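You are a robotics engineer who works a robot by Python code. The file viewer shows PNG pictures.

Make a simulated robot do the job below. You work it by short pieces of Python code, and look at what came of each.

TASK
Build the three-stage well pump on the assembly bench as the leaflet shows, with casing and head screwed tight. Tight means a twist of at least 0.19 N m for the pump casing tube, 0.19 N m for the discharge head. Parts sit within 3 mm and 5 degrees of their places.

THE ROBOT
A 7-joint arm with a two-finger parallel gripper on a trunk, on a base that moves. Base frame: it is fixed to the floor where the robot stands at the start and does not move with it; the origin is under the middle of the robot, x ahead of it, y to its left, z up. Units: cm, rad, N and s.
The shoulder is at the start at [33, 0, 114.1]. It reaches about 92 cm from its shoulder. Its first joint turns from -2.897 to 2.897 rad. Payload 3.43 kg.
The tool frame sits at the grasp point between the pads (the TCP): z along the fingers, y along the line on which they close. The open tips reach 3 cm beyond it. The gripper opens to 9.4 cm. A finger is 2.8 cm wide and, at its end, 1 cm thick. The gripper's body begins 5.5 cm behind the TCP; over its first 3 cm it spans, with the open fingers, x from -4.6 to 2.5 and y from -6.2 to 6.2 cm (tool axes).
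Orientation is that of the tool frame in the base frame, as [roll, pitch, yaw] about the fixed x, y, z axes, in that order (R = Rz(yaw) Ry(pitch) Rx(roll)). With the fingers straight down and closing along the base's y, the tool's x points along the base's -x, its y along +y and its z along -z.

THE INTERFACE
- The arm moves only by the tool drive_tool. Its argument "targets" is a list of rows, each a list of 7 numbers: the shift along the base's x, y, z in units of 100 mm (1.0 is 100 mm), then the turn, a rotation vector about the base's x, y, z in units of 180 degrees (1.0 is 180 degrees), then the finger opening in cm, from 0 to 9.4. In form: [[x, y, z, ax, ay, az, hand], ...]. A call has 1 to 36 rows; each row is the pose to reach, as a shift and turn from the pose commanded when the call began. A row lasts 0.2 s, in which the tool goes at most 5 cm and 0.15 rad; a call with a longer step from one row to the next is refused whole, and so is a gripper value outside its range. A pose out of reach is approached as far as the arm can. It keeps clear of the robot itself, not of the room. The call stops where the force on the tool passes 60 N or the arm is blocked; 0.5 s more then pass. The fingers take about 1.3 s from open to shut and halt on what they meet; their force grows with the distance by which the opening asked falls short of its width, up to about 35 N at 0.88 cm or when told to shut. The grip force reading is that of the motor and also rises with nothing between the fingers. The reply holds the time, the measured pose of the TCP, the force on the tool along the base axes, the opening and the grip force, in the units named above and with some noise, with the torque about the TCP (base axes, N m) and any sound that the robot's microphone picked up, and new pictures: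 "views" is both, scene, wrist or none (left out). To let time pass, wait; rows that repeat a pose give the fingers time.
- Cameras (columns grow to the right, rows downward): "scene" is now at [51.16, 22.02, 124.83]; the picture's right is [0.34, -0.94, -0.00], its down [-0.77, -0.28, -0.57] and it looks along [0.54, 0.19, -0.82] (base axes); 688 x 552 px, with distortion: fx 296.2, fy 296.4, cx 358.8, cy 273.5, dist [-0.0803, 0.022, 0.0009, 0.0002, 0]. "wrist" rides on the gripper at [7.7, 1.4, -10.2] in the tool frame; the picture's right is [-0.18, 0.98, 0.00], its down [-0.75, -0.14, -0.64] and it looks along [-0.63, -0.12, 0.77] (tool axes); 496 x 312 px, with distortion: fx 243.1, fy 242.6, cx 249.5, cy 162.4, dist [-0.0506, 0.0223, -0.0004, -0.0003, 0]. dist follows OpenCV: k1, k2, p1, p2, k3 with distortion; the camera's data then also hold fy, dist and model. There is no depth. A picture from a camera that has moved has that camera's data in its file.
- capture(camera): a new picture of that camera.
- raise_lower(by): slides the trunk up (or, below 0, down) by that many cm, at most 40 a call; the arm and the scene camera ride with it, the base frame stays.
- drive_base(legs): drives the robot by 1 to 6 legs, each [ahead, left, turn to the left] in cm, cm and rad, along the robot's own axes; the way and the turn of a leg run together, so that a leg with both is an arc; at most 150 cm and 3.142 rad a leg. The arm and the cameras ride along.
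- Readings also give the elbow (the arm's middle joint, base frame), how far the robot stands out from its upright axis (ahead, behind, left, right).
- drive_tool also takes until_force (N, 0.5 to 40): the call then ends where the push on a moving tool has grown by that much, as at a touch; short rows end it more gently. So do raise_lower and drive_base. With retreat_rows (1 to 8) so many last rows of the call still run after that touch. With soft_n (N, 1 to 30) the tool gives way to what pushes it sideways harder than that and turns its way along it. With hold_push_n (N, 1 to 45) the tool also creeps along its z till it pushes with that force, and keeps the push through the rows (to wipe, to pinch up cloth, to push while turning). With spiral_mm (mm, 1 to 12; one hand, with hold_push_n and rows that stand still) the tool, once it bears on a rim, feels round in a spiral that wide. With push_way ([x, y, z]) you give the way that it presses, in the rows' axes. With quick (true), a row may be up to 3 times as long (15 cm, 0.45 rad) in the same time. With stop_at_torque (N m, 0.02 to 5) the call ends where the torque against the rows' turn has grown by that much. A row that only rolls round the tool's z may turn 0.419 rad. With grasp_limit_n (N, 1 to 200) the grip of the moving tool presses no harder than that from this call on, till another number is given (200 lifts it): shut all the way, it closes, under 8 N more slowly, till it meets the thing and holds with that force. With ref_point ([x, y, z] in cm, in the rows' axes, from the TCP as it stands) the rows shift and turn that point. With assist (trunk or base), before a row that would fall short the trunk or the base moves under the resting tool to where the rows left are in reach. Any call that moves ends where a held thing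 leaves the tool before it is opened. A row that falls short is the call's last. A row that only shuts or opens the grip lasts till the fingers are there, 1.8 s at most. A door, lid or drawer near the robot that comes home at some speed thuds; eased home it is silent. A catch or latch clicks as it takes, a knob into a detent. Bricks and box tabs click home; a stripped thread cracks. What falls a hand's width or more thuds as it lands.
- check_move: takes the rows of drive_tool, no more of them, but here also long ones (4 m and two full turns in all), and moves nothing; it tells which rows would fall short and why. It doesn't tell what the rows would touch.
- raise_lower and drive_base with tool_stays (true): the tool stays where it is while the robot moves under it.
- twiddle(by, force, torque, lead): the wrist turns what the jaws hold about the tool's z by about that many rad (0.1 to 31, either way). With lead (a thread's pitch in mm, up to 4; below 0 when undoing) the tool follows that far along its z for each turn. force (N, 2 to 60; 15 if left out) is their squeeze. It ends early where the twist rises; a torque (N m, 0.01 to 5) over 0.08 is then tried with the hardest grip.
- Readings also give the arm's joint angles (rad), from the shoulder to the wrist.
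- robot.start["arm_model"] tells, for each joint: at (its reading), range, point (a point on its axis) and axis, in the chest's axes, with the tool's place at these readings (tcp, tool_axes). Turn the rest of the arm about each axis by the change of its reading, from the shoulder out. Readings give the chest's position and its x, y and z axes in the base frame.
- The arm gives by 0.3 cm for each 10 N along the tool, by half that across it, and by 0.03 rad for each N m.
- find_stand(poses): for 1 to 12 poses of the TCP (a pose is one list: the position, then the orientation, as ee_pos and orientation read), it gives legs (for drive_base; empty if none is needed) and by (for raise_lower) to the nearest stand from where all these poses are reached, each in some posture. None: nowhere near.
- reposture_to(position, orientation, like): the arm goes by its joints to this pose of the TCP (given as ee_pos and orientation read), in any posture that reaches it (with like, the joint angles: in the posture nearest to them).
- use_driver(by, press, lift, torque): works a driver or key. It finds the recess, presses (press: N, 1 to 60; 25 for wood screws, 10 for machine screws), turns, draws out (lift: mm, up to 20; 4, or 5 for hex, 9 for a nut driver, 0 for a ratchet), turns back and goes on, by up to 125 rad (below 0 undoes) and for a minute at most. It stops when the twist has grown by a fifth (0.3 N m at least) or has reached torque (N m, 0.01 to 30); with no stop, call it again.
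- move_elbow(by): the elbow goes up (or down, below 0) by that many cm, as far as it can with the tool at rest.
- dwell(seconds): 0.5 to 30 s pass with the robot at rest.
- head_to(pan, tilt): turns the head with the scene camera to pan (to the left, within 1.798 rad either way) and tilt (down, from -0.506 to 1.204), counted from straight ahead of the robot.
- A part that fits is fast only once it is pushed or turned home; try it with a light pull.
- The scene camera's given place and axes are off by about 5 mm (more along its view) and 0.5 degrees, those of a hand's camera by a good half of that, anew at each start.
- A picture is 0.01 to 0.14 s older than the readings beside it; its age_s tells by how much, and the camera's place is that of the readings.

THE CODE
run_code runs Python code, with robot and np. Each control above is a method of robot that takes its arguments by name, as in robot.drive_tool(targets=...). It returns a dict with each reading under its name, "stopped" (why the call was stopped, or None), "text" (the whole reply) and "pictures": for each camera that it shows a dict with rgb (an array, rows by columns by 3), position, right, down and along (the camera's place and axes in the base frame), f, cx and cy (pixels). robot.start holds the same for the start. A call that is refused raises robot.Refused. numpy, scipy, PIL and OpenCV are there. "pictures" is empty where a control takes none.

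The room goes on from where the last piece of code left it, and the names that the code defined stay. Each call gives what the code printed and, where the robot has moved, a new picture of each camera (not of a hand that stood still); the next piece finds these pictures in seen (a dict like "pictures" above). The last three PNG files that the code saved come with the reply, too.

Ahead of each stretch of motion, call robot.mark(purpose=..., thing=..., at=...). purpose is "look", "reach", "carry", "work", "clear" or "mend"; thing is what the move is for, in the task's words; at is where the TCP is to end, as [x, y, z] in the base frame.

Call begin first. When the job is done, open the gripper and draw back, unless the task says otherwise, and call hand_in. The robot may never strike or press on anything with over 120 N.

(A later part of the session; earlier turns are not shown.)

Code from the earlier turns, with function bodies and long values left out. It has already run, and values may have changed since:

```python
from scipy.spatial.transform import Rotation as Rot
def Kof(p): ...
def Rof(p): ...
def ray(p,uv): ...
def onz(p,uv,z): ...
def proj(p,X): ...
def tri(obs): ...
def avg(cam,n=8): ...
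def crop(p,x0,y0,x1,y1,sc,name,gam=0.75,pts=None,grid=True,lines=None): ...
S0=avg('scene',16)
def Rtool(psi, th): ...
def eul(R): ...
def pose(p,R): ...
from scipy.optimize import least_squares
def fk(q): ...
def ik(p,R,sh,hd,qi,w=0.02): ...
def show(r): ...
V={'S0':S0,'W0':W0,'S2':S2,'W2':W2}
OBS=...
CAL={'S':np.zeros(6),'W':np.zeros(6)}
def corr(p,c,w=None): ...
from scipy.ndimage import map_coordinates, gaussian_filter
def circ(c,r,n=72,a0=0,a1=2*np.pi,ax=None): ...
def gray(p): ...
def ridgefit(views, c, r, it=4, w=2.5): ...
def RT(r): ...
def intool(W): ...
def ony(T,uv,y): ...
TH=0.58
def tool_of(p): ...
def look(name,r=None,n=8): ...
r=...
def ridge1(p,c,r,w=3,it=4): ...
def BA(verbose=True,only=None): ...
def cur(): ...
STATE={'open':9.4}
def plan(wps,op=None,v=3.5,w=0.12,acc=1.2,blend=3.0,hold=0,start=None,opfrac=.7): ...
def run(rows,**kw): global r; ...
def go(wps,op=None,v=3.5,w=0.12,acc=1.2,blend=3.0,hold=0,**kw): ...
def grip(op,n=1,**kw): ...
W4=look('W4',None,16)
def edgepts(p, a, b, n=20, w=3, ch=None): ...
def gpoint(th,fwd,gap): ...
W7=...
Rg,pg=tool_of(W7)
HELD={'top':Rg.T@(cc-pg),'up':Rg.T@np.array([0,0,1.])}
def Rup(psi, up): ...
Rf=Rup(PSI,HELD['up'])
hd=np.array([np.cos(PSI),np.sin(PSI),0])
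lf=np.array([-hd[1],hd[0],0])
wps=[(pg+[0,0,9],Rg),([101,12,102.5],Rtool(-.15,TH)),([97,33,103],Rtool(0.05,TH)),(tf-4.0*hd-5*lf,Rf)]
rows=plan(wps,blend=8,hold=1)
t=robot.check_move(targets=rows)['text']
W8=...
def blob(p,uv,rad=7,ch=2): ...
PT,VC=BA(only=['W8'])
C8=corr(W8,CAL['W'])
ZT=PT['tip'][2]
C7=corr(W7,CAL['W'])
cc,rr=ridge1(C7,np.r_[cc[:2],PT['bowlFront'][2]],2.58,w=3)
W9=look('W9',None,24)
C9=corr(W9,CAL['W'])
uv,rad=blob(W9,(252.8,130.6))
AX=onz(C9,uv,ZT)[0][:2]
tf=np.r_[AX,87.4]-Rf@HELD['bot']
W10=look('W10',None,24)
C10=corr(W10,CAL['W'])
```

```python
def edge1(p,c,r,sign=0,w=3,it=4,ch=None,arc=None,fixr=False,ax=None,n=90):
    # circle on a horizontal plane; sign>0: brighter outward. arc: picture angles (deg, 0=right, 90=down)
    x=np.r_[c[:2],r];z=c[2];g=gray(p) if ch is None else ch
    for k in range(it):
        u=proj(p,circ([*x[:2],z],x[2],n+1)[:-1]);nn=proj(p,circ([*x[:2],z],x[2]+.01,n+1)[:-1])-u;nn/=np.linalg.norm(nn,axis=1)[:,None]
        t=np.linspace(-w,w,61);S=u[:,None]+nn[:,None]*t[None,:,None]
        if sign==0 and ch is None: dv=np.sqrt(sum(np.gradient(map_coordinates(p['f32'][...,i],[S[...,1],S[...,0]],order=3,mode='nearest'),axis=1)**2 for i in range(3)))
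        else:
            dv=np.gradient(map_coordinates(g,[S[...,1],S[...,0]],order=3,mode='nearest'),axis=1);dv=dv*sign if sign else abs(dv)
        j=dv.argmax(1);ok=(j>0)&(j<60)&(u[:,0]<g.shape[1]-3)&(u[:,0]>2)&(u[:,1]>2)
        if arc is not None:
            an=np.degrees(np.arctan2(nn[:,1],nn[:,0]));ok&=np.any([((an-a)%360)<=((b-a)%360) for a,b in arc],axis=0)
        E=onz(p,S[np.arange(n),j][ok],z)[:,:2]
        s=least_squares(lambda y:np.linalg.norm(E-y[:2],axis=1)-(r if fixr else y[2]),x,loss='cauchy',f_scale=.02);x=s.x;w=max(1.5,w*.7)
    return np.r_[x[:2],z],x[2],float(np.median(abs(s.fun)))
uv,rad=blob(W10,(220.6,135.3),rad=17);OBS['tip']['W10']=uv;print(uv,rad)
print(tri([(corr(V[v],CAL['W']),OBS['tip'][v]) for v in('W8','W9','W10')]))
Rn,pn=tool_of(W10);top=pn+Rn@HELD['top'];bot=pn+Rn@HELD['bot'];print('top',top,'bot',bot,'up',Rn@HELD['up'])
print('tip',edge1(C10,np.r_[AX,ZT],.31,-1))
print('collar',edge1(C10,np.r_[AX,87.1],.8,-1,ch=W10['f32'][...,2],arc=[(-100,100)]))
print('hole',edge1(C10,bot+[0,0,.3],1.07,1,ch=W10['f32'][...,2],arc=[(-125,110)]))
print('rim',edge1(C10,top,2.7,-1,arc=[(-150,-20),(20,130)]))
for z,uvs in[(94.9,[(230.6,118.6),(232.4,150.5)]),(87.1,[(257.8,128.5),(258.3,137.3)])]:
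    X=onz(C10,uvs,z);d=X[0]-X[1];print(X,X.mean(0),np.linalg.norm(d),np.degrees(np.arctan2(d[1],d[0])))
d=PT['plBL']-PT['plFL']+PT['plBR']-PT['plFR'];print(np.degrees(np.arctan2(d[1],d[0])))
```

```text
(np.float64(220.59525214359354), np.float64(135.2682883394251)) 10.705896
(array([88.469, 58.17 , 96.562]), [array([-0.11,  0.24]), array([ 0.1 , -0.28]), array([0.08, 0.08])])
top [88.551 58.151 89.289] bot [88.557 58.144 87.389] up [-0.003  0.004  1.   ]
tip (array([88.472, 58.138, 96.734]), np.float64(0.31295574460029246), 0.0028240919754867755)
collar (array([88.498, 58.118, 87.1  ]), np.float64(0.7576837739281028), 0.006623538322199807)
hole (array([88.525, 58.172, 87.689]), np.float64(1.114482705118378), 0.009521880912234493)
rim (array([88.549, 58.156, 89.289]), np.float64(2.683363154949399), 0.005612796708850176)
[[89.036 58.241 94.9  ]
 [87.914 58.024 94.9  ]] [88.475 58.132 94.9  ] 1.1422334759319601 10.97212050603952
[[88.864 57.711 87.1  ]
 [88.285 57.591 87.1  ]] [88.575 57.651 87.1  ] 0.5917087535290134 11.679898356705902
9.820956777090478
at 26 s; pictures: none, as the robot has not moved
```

```python
AX=np.array([88.49,58.125]);HEX=np.radians(10.3)
def down(dxy,dz,f=4,step=.15,R=None,**kw):
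    R0,p0=cur();n=int(np.ceil(dz/step));rv=np.zeros(3) if R is None else Rot.from_matrix(R@R0.T).as_rotvec()
    rows=[[*(np.array(dxy)*min(1,(i+1)/2)/10),-dz*(i+1)/n/10,*(rv*min(1,(i+1)/2)/np.pi),STATE['open']] for i in range(n)]
    return run([[float(a) for a in q] for q in rows],until_force=f,**kw)
def where():
    Rn,pn=cur();print('top',pn+Rn@HELD['top'],'bot',pn+Rn@HELD['bot'],'up',Rn@HELD['up']);return pn+Rn@HELD['top'],pn+Rn@HELD['bot']
down([-.055,-.03],1.5)
top,bot=where()
W11=look('W11',None,12);C11=corr(W11,CAL['W'])
print('tip',edge1(C11,np.r_[AX,ZT],.31,-1))
print('collar',edge1(C11,np.r_[AX,87.1],.76,-1,ch=W11['f32'][...,2],arc=[(-100,100)]))
print('hole',edge1(C11,bot+[0,0,.3],1.11,1,ch=W11['f32'][...,2],arc=[(-125,110)]))
print('rim',edge1(C11,top,2.7,-1,arc=[(-150,-20),(20,130)]))
crop(W11,150,70,310,190,8,'a.png')
```

```text
n 10 t 27.9 stop: stopped in row 7: the force on the tool changed by as much as was asked; the commanded pose now lies on the row's line, as far along as the tool got | tcp [87.744 57.897 90.162] psi 0.302 th 0.581 side 0.0031 F [0.4, 0.4, -0.4] M [-0.03, 0.05, 0.0] open 5.21 gf 16.3
   >> joints allow a turn about the tool's z of: [5.236, -2.443]
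   >> stopped in row 7: the force on the tool changed by as much as was asked; the commanded pose now lies on the row's line, as far along as the tool got
top [88.457 58.069 88.471] bot [88.458 58.062 86.571] up [-0.001  0.003  1.   ]
W11 tcp [87.744 57.897 90.162] psi 0.302 th 0.581 side 0.0031
tip (array([88.422, 58.048, 96.734]), np.float64(0.3108613089946834), 0.0013473309317671711)
collar (array([88.432, 58.03 , 87.1  ]), np.float64(0.7507666216009057), 0.0047856180268239235)
hole (array([88.414, 58.097, 86.871]), np.float64(1.121953235957957), 0.013122961342196926)
rim (array([88.455, 58.07 , 88.471]), np.float64(2.684471215312044), 0.005987453611678628)
at 28 s; pictures: scene, wrist, a.png
```

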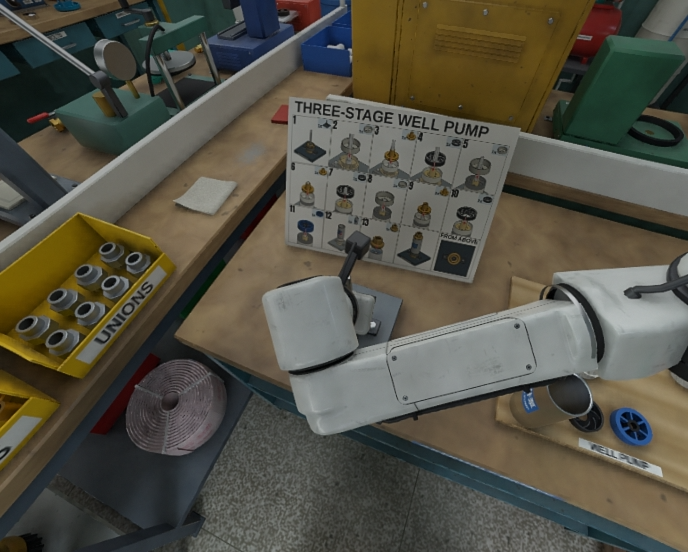

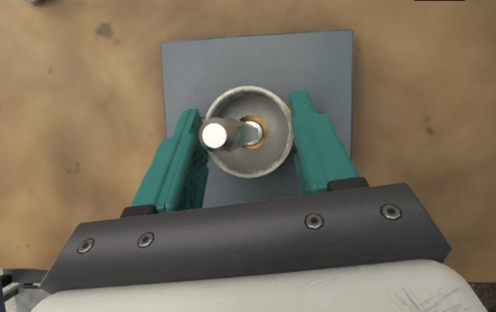

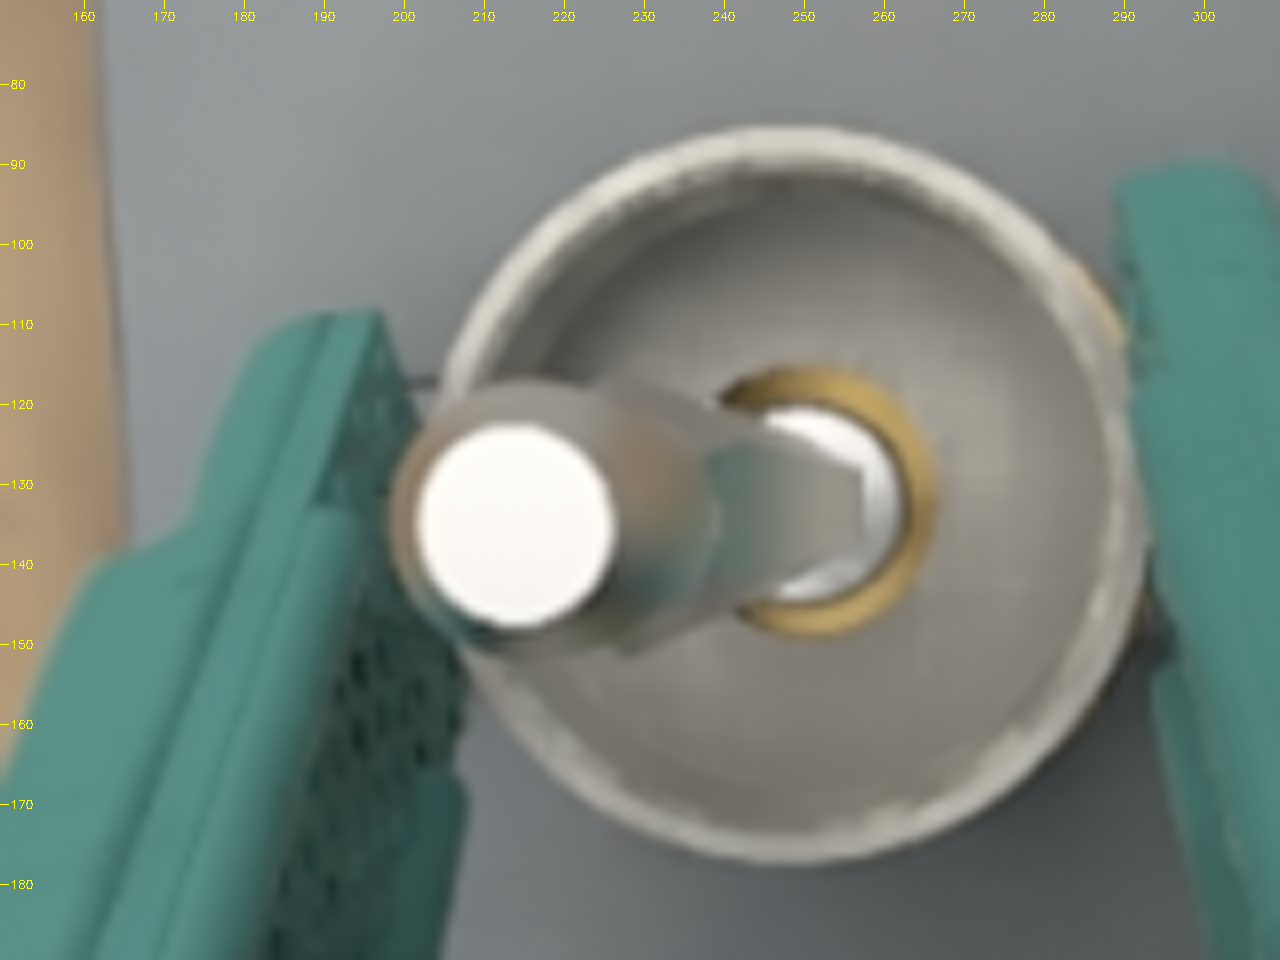

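```python
C4=VC['W4']
print({n:PT[n][2].round(2) for n in('labBL','labFL','labBR','labFR','bBL','bFR','bowlL','impC','blue','plBR','tube','head')})
zt=PT['bowlL'][2]
c,rr,_=edge1(C4,PT['bowlL'],2.68,-1,arc=[(100,260)]);print(c,rr)
c,rr=ridge1(C4,PT['bowlL'],2.58);print(c,rr)
L=[proj(C4,circ(c-[0,0,h],2.69,a0=-2.9,a1=-.3)) for h in(1.5,1.9)]
crop(W4,35,140,130,225,11,'a.png',lines=L)
print('hole',edge1(C4,c-[0,0,1.65],1.1,1,arc=[(-100,-30),(40,100)]),edge1(C4,c-[0,0,1.9],1.1,1,arc=[(110,250)]))
cd,rd,_=edge1(C4,np.array([112.3,13.3,82.9]),2.7,1,arc=[(110,290)]);print(cd,rd)
cd3,rd3,_=edge1(VC['W3'],np.array([112.2,13.3,82.9]),2.7,1,arc=[(110,290)]);print(cd3,rd3)
L=[proj(C4,circ(cd-[0,0,h],rd,a0=-3.7,a1=-1)) for h in(0,1.1,1.5)]
crop(W4,20,0,120,100,10,'b.png',lines=L)
L=[proj(VC['S0'],circ(np.r_[88.47,58.09,z],rr_)) for z,rr_ in[(86.57,2.7),(86.57,2.4),(87.0,.75)]]
crop(S0,225,168,278,215,20,'c.png',lines=L)
```

```text
{'labBL': np.float64(81.67), 'labFL': np.float64(81.49), 'labBR': np.float64(81.56), 'labFR': np.float64(81.54), 'bBL': np.float64(81.34), 'bFR': np.float64(81.45), 'bowlL': np.float64(83.31), 'impC': np.float64(84.34), 'blue': np.float64(83.17), 'plBR': np.float64(82.24), 'tube': np.float64(93.13), 'head': np.float64(85.63)}
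[102.623  17.725  83.312] 2.685409304304093
[102.625  17.735  83.312] 2.572317163210667
hole (array([102.649,  17.847,  81.662]), np.float64(1.0851023222730063), 0.004537997510655645) (array([102.698,  18.095,  81.412]), np.float64(1.09121017143008), 0.0049008729283871455)
[112.096  13.241  82.9  ] 2.6693879644231475
[112.223  13.294  82.9  ] 2.505444190161453
at 28 s; pictures: a.png, b.png, c.png
```

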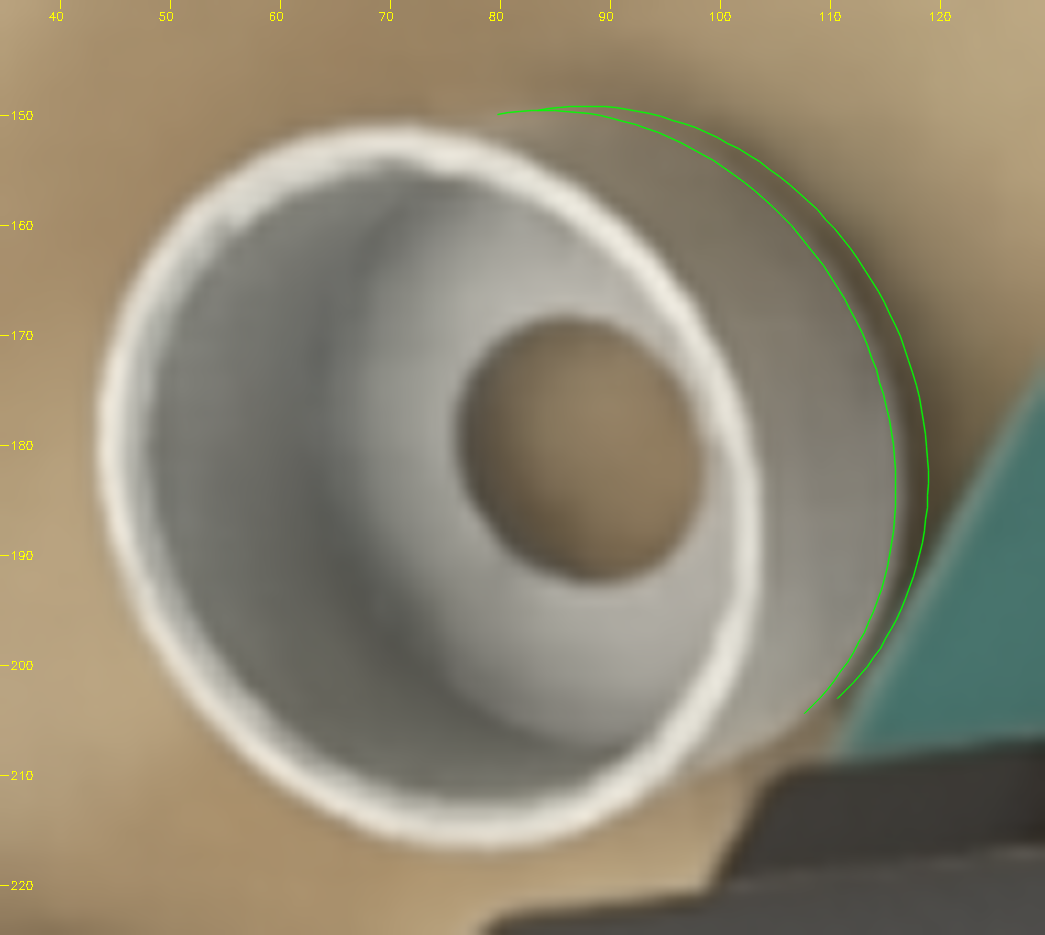

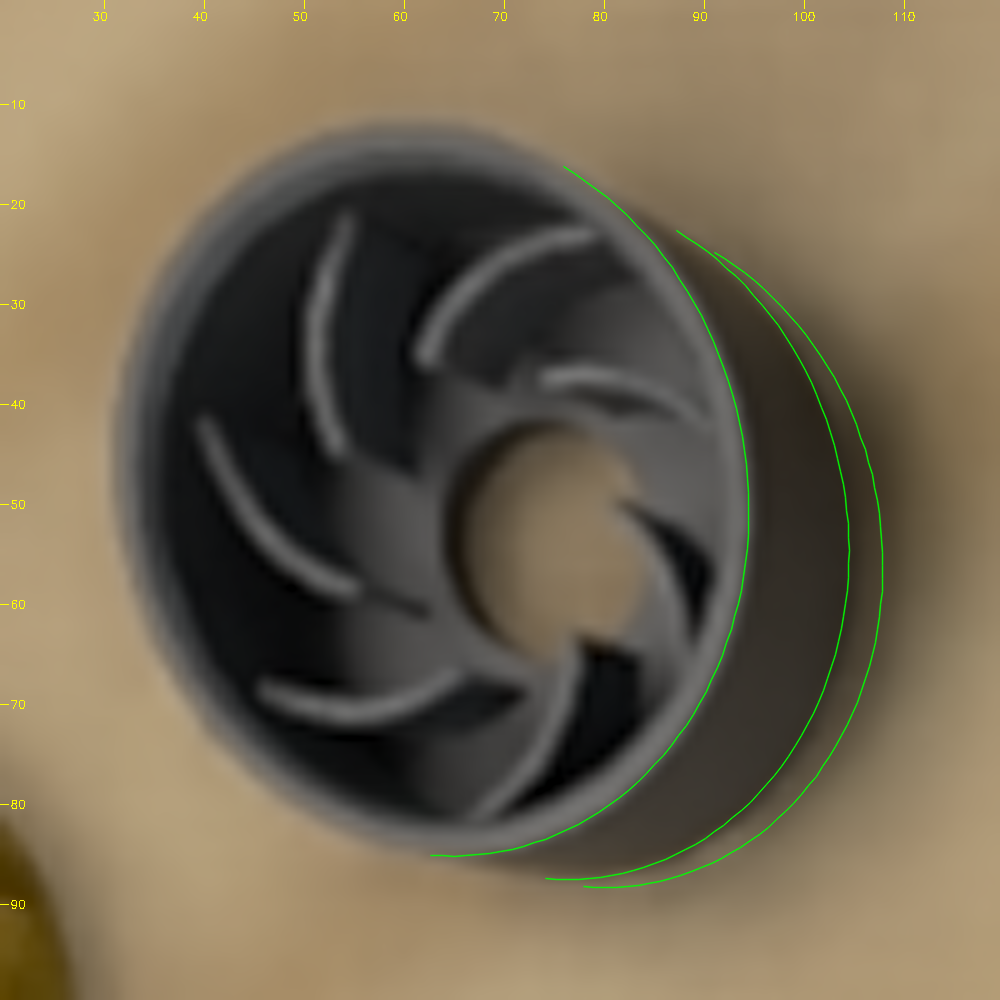

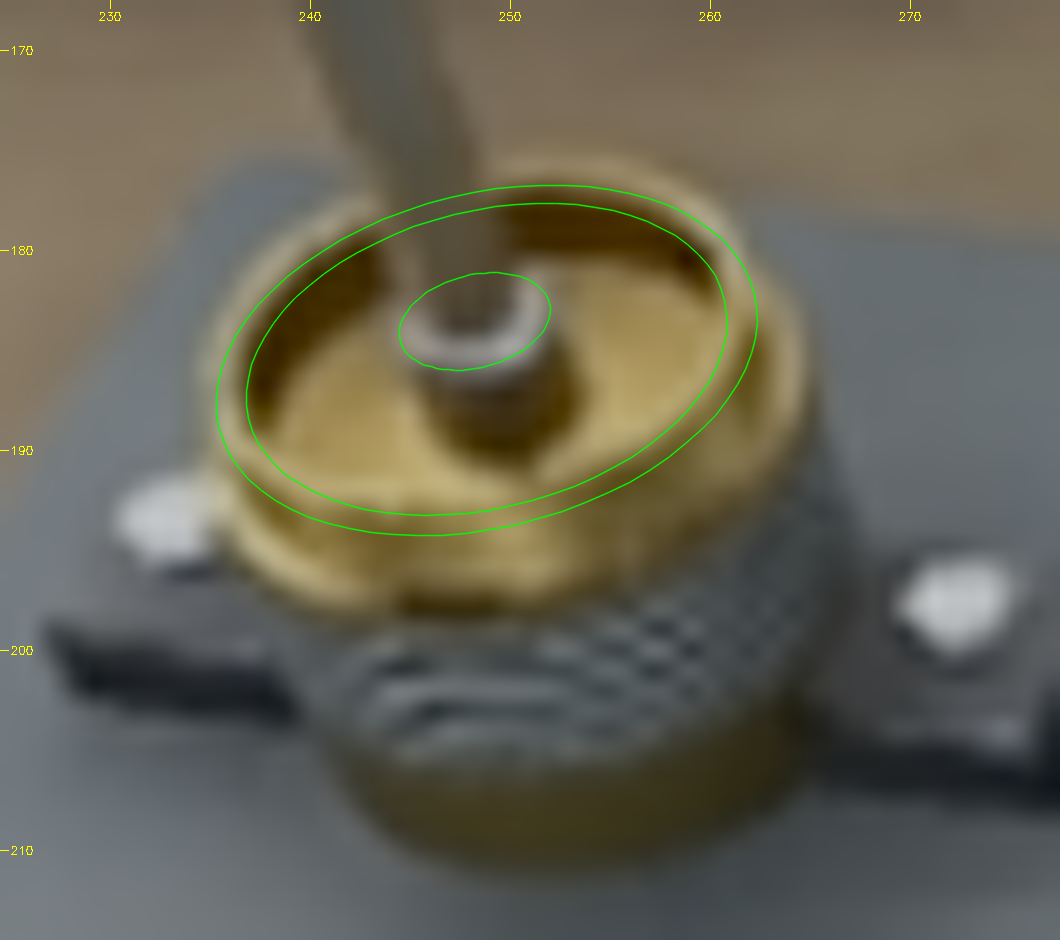

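```python
def polyfit(p,c,r,N=6,sign=1,w=3,ch=None,it=3,n=120,arc=None):
    g=p['f32'][...,0] if ch is None else ch;z=c[2];x=np.r_[c[:2],r,0.];a=np.linspace(0,2*np.pi,n,endpoint=False);st=2*np.pi/N
    rad=lambda y,a:y[2]/np.cos(((a-y[3])%st)-st/2)
    for k in range(it):
        rr=rad(x,a) if k else np.full(n,r*1.06);D=np.c_[np.cos(a),np.sin(a),0*a];P=np.r_[x[:2],z]+D*rr[:,None]
        u=proj(p,P);nn=proj(p,P+.01*D)-u;nn/=np.linalg.norm(nn,axis=1)[:,None]
        t=np.linspace(-w,w,61);S=u[:,None]+nn[:,None]*t[None,:,None]
        dv=np.gradient(map_coordinates(g,[S[...,1],S[...,0]],order=3,mode='nearest'),axis=1)*sign;j=dv.argmax(1);ok=(j>0)&(j<60)&(u[:,1]>2)
        if arc is not None:
            an=np.degrees(np.arctan2(nn[:,1],nn[:,0]));ok&=np.any([((an-a_)%360)<=((b_-a_)%360) for a_,b_ in arc],axis=0)
        E=onz(p,S[np.arange(n),j][ok],z)[:,:2]
        def f(y):
            d=E-y[:2];return np.linalg.norm(d,axis=1)-rad(y,np.arctan2(d[:,1],d[:,0]))
        s=min([least_squares(f,np.r_[x[:3],a0],loss='soft_l1',f_scale=.02) for a0 in(np.arange(4)*st/4 if k==0 else [x[3]])],key=lambda s:s.cost);x=s.x;w=max(1.5,w*.7)
    return np.r_[x[:2],z],round(x[2],3),round(np.degrees(x[3]%st),1),round(float(np.median(abs(s.fun))),4)
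HX={}
for n,vs in[('impC',['W3','W4','W5','W7']),('impB',['W3']),('impA',['W3'])]:
    for v in vs:
        o=polyfit(corr(V[v],CAL['W']),PT[n],.52);print(n,v,o);HX[n]=o[2]
robot.mark(purpose='clear',thing='first stage bowl',at=(cur()[1]+[0,0,11]).tolist())
grip(6.4)
W12=look('W12',None,12);C12=corr(W12,CAL['W'])
print('tip',edge1(C12,np.r_[88.42,58.05,ZT],.31,-1))
print('collar',edge1(C12,np.r_[AX,87.1],.76,-1,ch=W12['f32'][...,2],arc=[(-100,100)]))
print('rim',edge1(C12,np.r_[top[:2],88.43],2.7,-1,arc=[(-150,130)]))
crop(W12,150,70,310,190,8,'a.png')
```

```text
impC W3 (array([103.539,  -3.47 ,  84.344]), np.float64(0.486), np.float64(48.6), 0.0106)
impC W4 (array([103.683,  -3.459,  84.344]), np.float64(0.511), np.float64(47.4), 0.0033)
impC W5 (array([103.661,  -3.553,  84.344]), np.float64(0.509), np.float64(47.2), 0.0031)
impC W7 (array([103.536,  -3.518,  84.344]), np.float64(0.511), np.float64(47.3), 0.005)
impB W3 (array([112.26 ,  21.349,  84.268]), np.float64(0.48), np.float64(0.9), 0.0068)
impA W3 (array([107.957,  27.844,  84.255]), np.float64(0.484), np.float64(25.9), 0.0077)
n 1 t 29.8 stop: None | tcp [87.715 57.869 90.162] psi 0.302 th 0.581 side 0.0029 F [0.2, 0.4, -0.1] M [-0.01, 0.02, 0.0] open 6.4 gf 0.1
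   >> mean force: [-0.14, -0.16, 0.1]
   >> joints allow a turn about the tool's z of: [5.236, -2.443]
W12 tcp [87.715 57.869 90.162] psi 0.302 th 0.581 side 0.0029
tip (array([88.427, 58.04 , 96.734]), np.float64(0.3095137897479857), 0.0012957330384720522)
collar (array([88.438, 58.022, 87.1  ]), np.float64(0.7456547907317258), 0.0033325709092184574)
rim (array([88.437, 58.033, 88.43 ]), np.float64(2.6821949901663413), 0.00608237484604901)
at 30 s; pictures: scene, wrist, a.png
```

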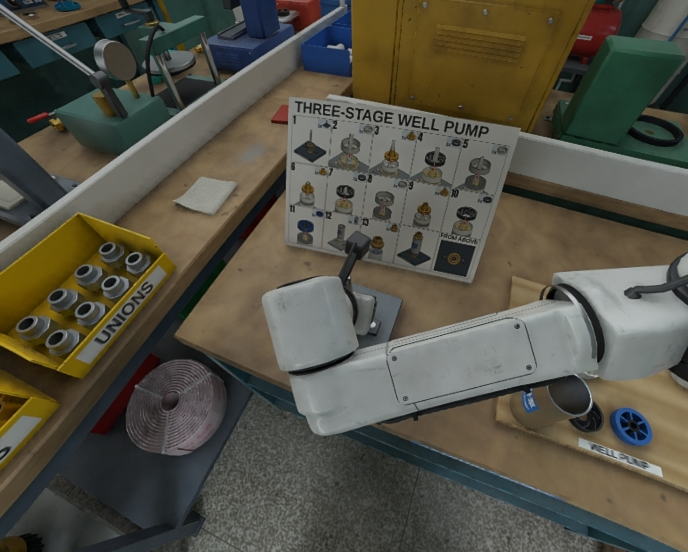

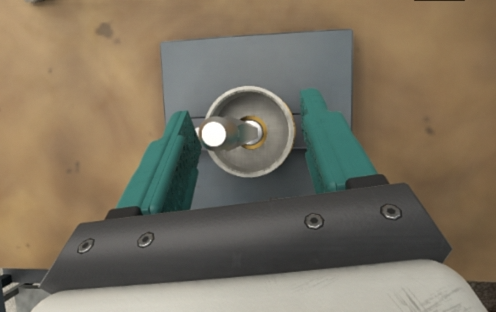

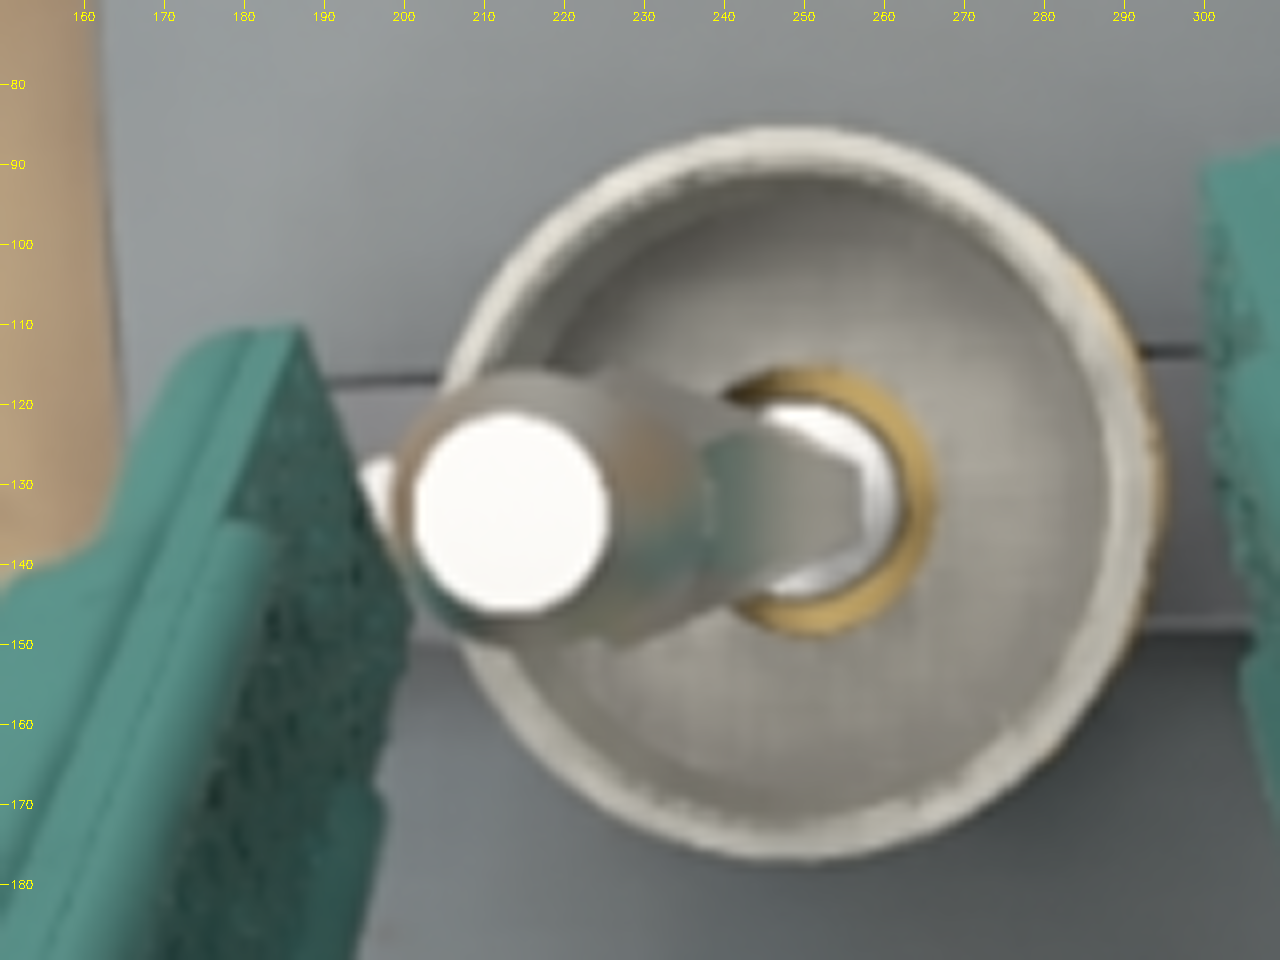

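```python
for v in('W10','W11','W12'):
    Cv=corr(V[v],CAL['W']);print(v,polyfit(Cv,np.r_[88.45,58.06,87.1],.49,ch=V[v]['f32'][...,2],arc=[(-85,85)],w=2))
for a,b in[((170,42),(340,31)),((352,40),(352,130)),((162,50),(165,130))]:
    e=onz(C12,edgepts(W12,a,b,ch=W12['f32'][...,0]-W12['f32'][...,2]),82.24)[:,:2];d=np.linalg.svd(e-e.mean(0))[2][0];print(np.degrees(np.arctan2(d[1],d[0]))%90)
Rn,pn=cur()
go([(pn+[0,0,11.5],Rn)],v=3)
ZB=81.5
psi=-0.1;R=Rtool(psi,TH);G=gpoint(TH,.2,1.55)
tp=np.array([103.6,-3.5,ZB])-R@G
robot.mark(purpose='reach',thing='first impeller',at=tp.tolist())
go([([97,33,102],Rtool(0.1,TH)),([101.5,8,100],R),(tp+[0,0,8],R),(tp+[0,0,2],R)],op=3.6,blend=8,hold=1);print(r['joint angles'],r['elbow'])
W13=look('W13',None,12);C13=corr(W13,CAL['W'])
o=polyfit(C13,PT['impC'],.51,w=4);print(o)
crop(W13,150,50,380,230,5,'a.png',lines=[proj(C13,circ(o[0],.8))])
```

```text
W10 (array([88.493, 58.083, 87.1  ]), np.float64(0.47), np.float64(10.5), 0.0069)
W11 (array([88.409, 58.048, 87.1  ]), np.float64(0.496), np.float64(7.6), 0.0037)
W12 (array([88.41 , 58.035, 87.1  ]), np.float64(0.501), np.float64(6.6), 0.0036)
9.870145524011349
9.905249219742416
9.571044519779804
n 7 t 31.6 stop: None | tcp [ 87.534  57.981 101.65 ] psi 0.303 th 0.583 side 0.0032 F [-0.7, -0.9, -0.1] M [-0.04, -0.01, -0.01] open 6.4 gf 0.0
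   >> joints allow a turn about the tool's z of: [4.363, -2.094]
n 25 t 37.0 stop: None | tcp [103.146  -3.679  88.378] psi -0.098 th 0.586 side 0.0032 F [0.6, 0.0, -0.2] M [-0.01, 0.03, 0.01] open 3.58 gf 0.0
   >> joints allow a turn about the tool's z of: [6.283, -1.745]
[1.66, 1.44, -2.073, 2.07, 0.637, -0.86, -2.039] [62.15, -15.75, 115.37]
W13 tcp [103.146  -3.679  88.378] psi -0.098 th 0.586 side 0.0032
(array([103.525,  -3.607,  84.344]), np.float64(0.5), np.float64(49.1), 0.0059)
at 37 s; pictures: scene, wrist, a.png
```

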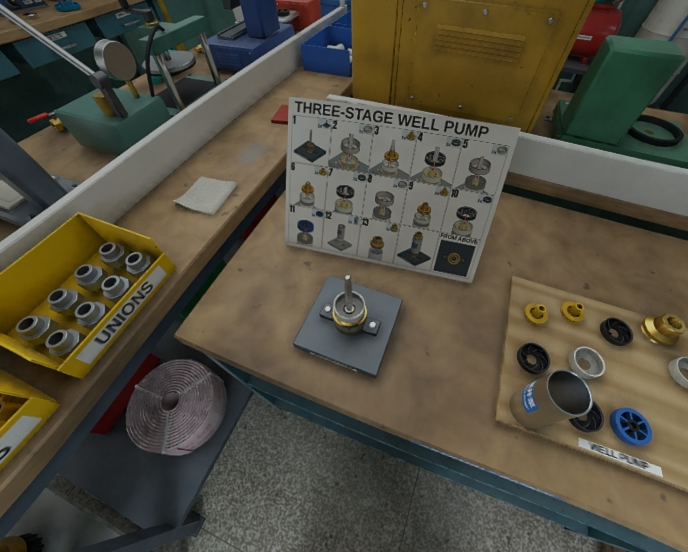

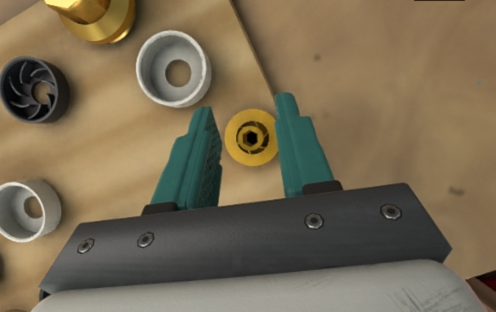

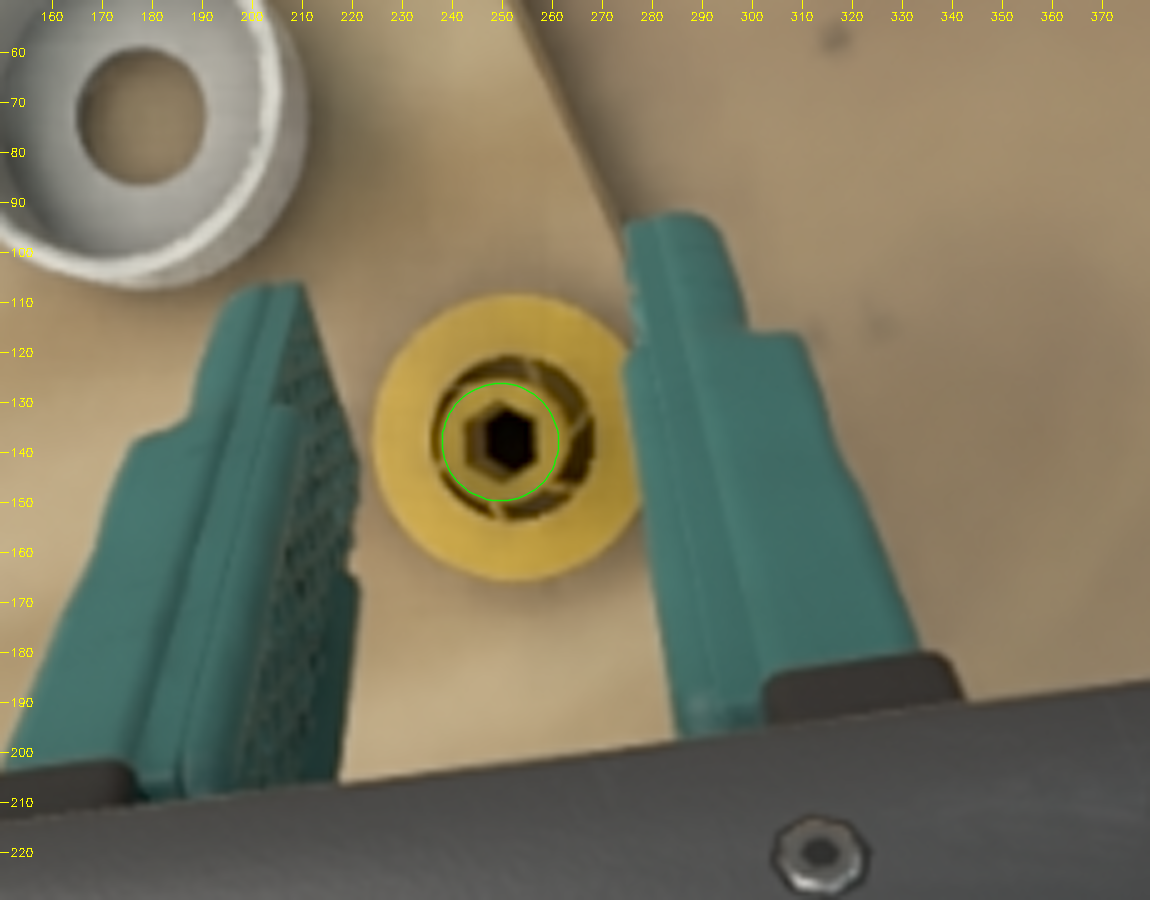

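```python
HEX=np.radians(9.8)
G=gpoint(TH,.3,1.5)
tp=np.r_[o[0][:2],ZB]-R@G
go([(tp,R)],v=1.2,acc=.6,op=2.8,until_force=5)
grip(0,grasp_limit_n=22)
W14=look('W14',None,24);C14=corr(W14,CAL['W'])
o=polyfit(C14,o[0],.51,w=4);print(o,polyfit(C14,o[0],.51,ch=gray(W14)))
dsc=edge1(C14,o[0]-[0,0,2.05],2.15,1,ch=W14['f32'][...,2],arc=[(-135,-65),(45,125)]);print(dsc)
eye=edge1(C14,o[0]-[0,0,2.05],1.22,1,ch=gray(W14),w=2,arc=[(-130,-60),(45,120)]);print(eye)
crop(W14,205,90,295,180,12,'a.png',lines=[proj(C14,circ(o[0],.8)),proj(C14,circ(dsc[0],dsc[1]))])
```

```text
n 4 t 38.4 stop: None | tcp [102.885  -3.486  86.354] psi -0.103 th 0.580 side -0.0043 F [0.6, -0.9, 0.3] M [0.01, -0.01, 0.01] open 2.82 gf 0.0
   >> joints allow a turn about the tool's z of: [6.283, -1.745]
n 1 t 39.6 stop: None | tcp [102.939  -3.563  86.513] psi -0.101 th 0.574 side 0.0001 F [-0.1, -0.3, 0.7] M [-0.01, 0.0, 0.01] open 1.56 gf 19.6
   >> mean force: [0.1, -0.41, 0.65]
   >> joints allow a turn about the tool's z of: [6.283, -1.745]
W14 tcp [102.939  -3.563  86.513] psi -0.101 th 0.574 side 0.0001
(array([103.559,  -3.519,  84.344]), np.float64(0.403), np.float64(38.3), 0.027) (array([103.547,  -3.515,  84.344]), np.float64(0.398), np.float64(40.8), 0.0178)
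(array([103.516,  -3.629,  82.294]), np.float64(2.2025442998293223), 0.009690740644379137)
(array([103.61 ,  -3.64 ,  82.294]), np.float64(1.2777822145983733), 0.009400259693530755)
at 40 s; pictures: scene, wrist, a.png
```

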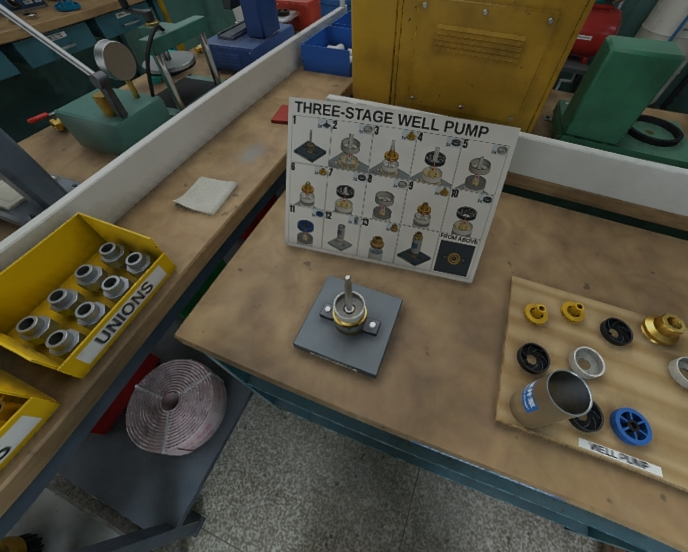

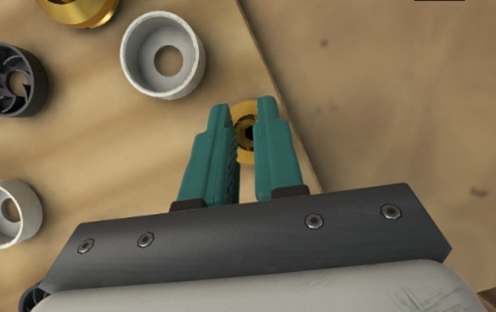

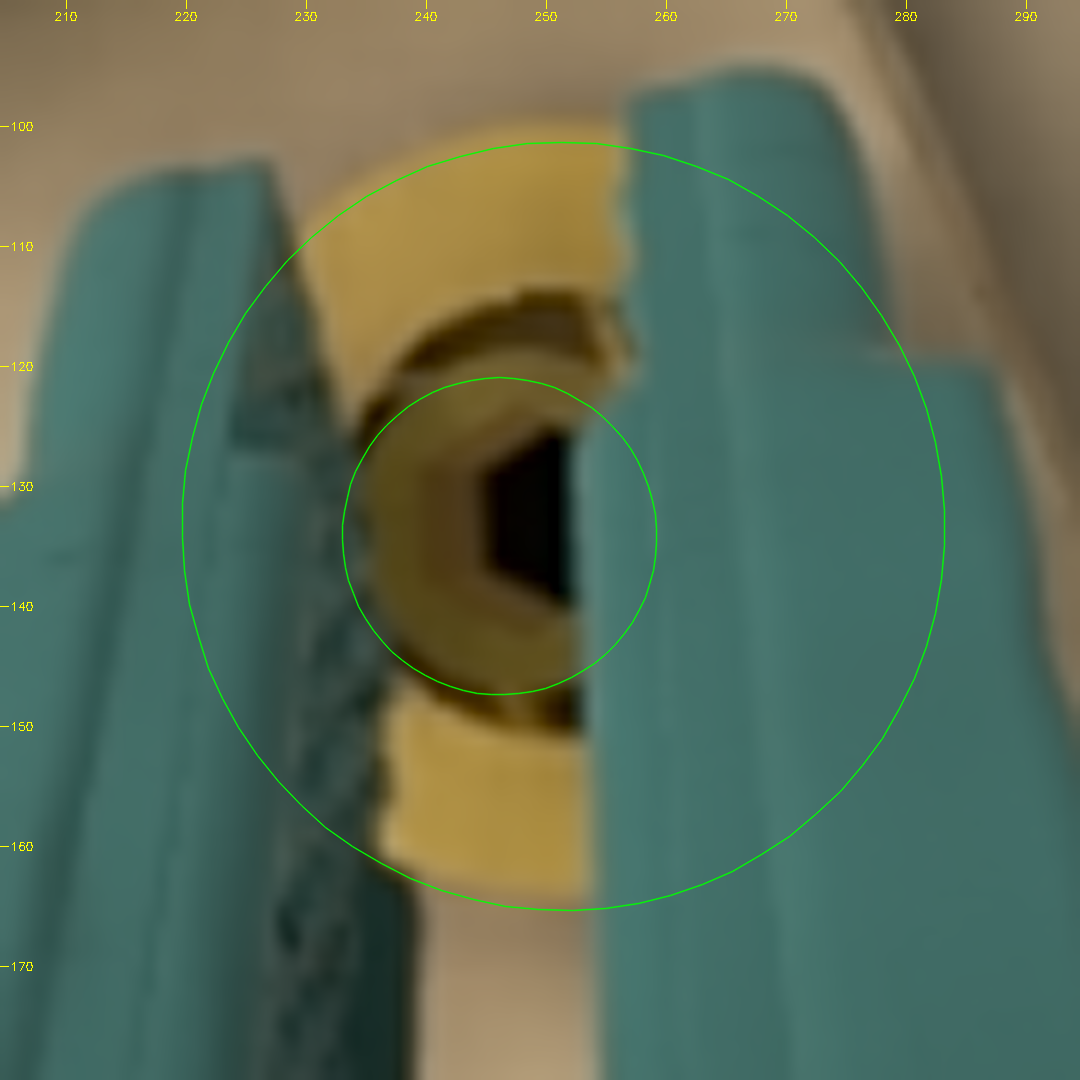

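```python
def hexpts(c,ang,r=.515,N=6):
    a=np.radians(ang)+np.arange(N+1)*2*np.pi/N;return np.array(c)+r/np.cos(np.pi/N)*np.c_[np.cos(a),np.sin(a),0*a]
def hexfix(p,c,ang,r=.515,sign=1,ch=None,arc=[(95,265)],w=1.5,it=3,N=6):
    g=gray(p) if ch is None else ch;x=np.r_[c[:2],np.radians(ang)];z=c[2];st=2*np.pi/N
    for k in range(it):
        E=[];I=[]
        for i in range(N):
            a=x[2]+(i+.5)*st;n=np.array([np.cos(a),np.sin(a),0]);tt=np.array([-n[1],n[0],0])
            P=np.r_[x[:2],z]+r*n+tt*np.linspace(-.7,.7,9)[:,None]*r*np.tan(st/2);u=proj(p,P);nn=proj(p,P+.01*n)-u;nn/=np.linalg.norm(nn,axis=1)[:,None]
            d=u-proj(p,np.r_[x[:2],z]);an=np.degrees(np.arctan2(d[:,1],d[:,0]));ok=np.any([((an-a_)%360)<=((b_-a_)%360) for a_,b_ in arc],axis=0)
            t=np.linspace(-w,w,31);S=u[:,None]+nn[:,None]*t[None,:,None];dv=np.clip(np.gradient(map_coordinates(g,[S[...,1],S[...,0]],order=3),axis=1)*sign,0,None)**3+1e-12
            e=u+nn*((dv*t).sum(1)/dv.sum(1))[:,None]
            if ok.any():E.append(onz(p,e[ok],z)[:,:2]);I+=[i]*ok.sum()
        E=np.vstack(E);I=np.array(I)
        s=least_squares(lambda y:(E[:,0]-y[0])*np.cos(y[2]+(I+.5)*st)+(E[:,1]-y[1])*np.sin(y[2]+(I+.5)*st)-r,x,loss='soft_l1',f_scale=.01);x=s.x
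    return np.r_[x[:2],z],round(float(np.degrees(x[2])),1),round(float(np.median(abs(s.fun))),4)
hb=hexfix(C14,onz(C14,(251.9,132.7),ZB)[0],48);ht=hexfix(C14,onz(C14,(248,132.4),84.32)[0],48);print(hb,ht)
print(hexfix(C13,onz(C13,(249.8,137.8),84.32)[0],48,arc=[(0,359.9)]))
crop(W14,225,108,275,158,20,'a.png',gam=.5,lines=[proj(C14,hexpts(*hb[:2])),proj(C14,hexpts(*ht[:2]))])
```

```text
(array([103.6 ,  -3.63,  81.5 ]), 48.7, 0.0027) (array([103.606,  -3.639,  84.32 ]), 46.4, 0.0069)
(array([103.527,  -3.604,  84.32 ]), 48.9, 0.0116)
at 40 s; pictures: a.png
```

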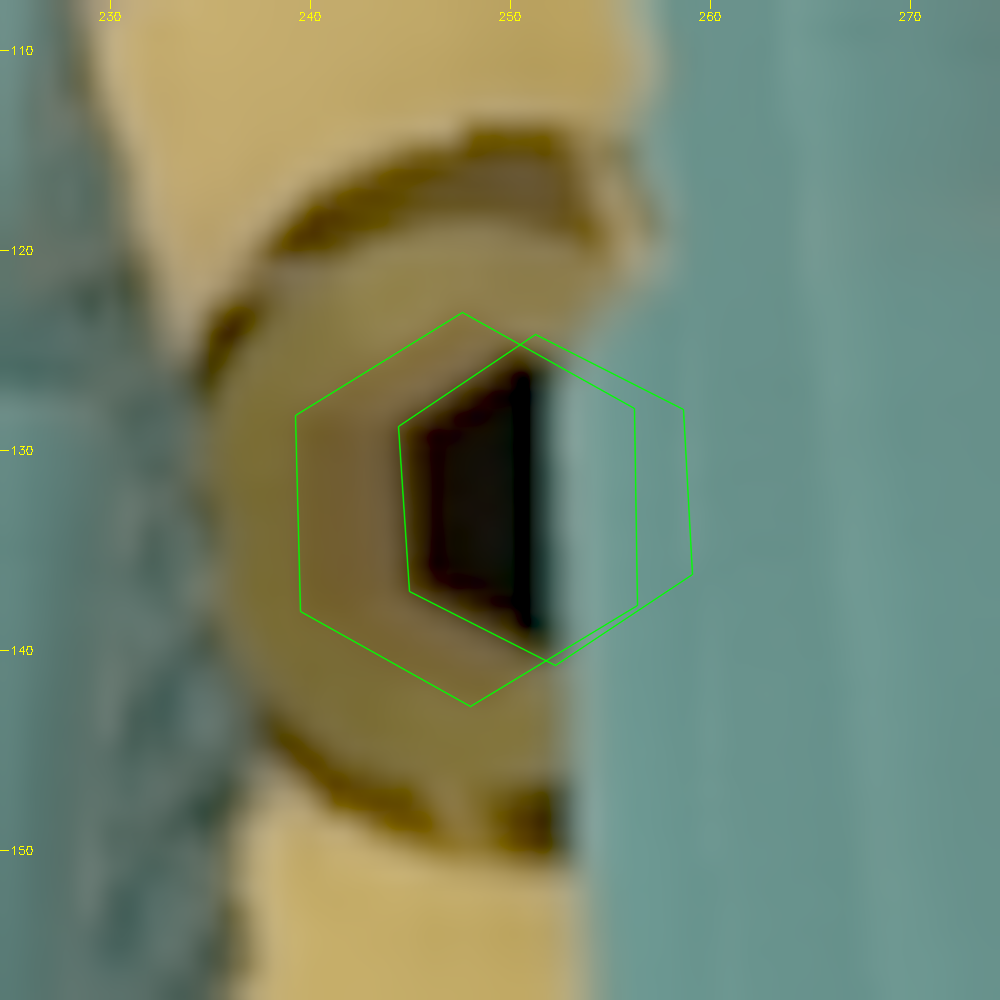

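```python
def sethold(W,top,h,hexang=None):
    Rg,pg=tool_of(W);up=Rg.T@np.array([0,0,1.]);HELD.clear();HELD.update(top=Rg.T@(np.array(top)-pg),up=up);HELD['bot']=HELD['top']-h*up
    if hexang is not None: HELD['hex']=Rg.T@np.array([np.cos(np.radians(hexang)),np.sin(np.radians(hexang)),0])
    print(HELD);return Rg,pg
def Rhex(psi):
    R=Rup(psi,HELD['up']);d=R@HELD['hex'];e=(HEX-np.arctan2(d[1],d[0])+np.pi/6)%(np.pi/3)-np.pi/6
    return Rot.from_euler('z',e).as_matrix()@R
def slerp(Ra,Rb,t): return Rot.from_rotvec(t*Rot.from_matrix(Rb@Ra.T).as_rotvec()).as_matrix()@Ra
def carry(Rf,gap,thing,zfinal,clear=2.0,lift=9,via=None):
    Rg,pg=cur();tf=np.r_[AX,ZT+gap]-Rf@HELD['bot'];zc=tf[2]+clear
    if via is None:
        wps=[(np.r_[pg[:2],zc-2],Rg),([max(97,.5*(pg[0]+tf[0])),max(33,.5*(pg[1]+tf[1])),zc+.5],slerp(Rg,Rf,.6))]
    else: wps=via
    wps+=[(np.r_[tf[:2],zc],Rf),(tf,Rf)]
    rows=plan(wps,blend=7,hold=2,acc=1.0);t=robot.check_move(targets=rows)['text']
    if not t.startswith('every'): print(t);return False
    robot.mark(purpose='carry',thing=thing,at=(np.r_[AX,zfinal]-Rf@HELD['bot']).tolist())
    run(rows);print(r['joint angles'],r['elbow']);return True
sethold(W14,[103.603,-3.635,84.32],2.82,47.8)
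AX=np.array([88.45,58.14]);ZT=96.7
Rf=Rhex(.3)
carry(Rf,.6,'first impeller onto the shaft',87.1)
top,bot=where()
W15=look('W15',None,24);C15=corr(W15,CAL['W'])
crop(W15,225,108,275,158,20,'a.png',gam=.6,lines=[proj(C15,hexpts(bot,9.8)),proj(C15,hexpts(top,9.8)),proj(C15,circ(np.r_[AX,ZT],.31))])
```

```text
{'top': array([-0.629,  0.005,  2.204]), 'up': array([ 0.543,  0.   , -0.84 ]), 'bot': array([-2.16 ,  0.005,  4.573]), 'hex': array([ 0.499, -0.805,  0.322])}
n 29 t 46.4 stop: None | tcp [ 87.932  58.112 102.148] psi 0.275 th 0.578 side -0.0061 F [-0.2, 0.1, 0.3] M [0.02, 0.02, 0.0] open 1.55 gf 19.0
   >> mean force: [0.15, 0.05, -0.28]
   >> joints allow a turn about the tool's z of: [4.363, -2.094]
[0.183, 1.562, -1.752, 2.278, 0.927, -1.691, -1.117] [91.94, 24.0, 121.11]
top [88.58  58.307 99.958] bot [88.586 58.326 97.138] up [-0.002 -0.007  1.   ]
W15 tcp [ 87.932  58.112 102.148] psi 0.275 th 0.578 side -0.0061
at 46 s; pictures: scene, wrist, a.png
```

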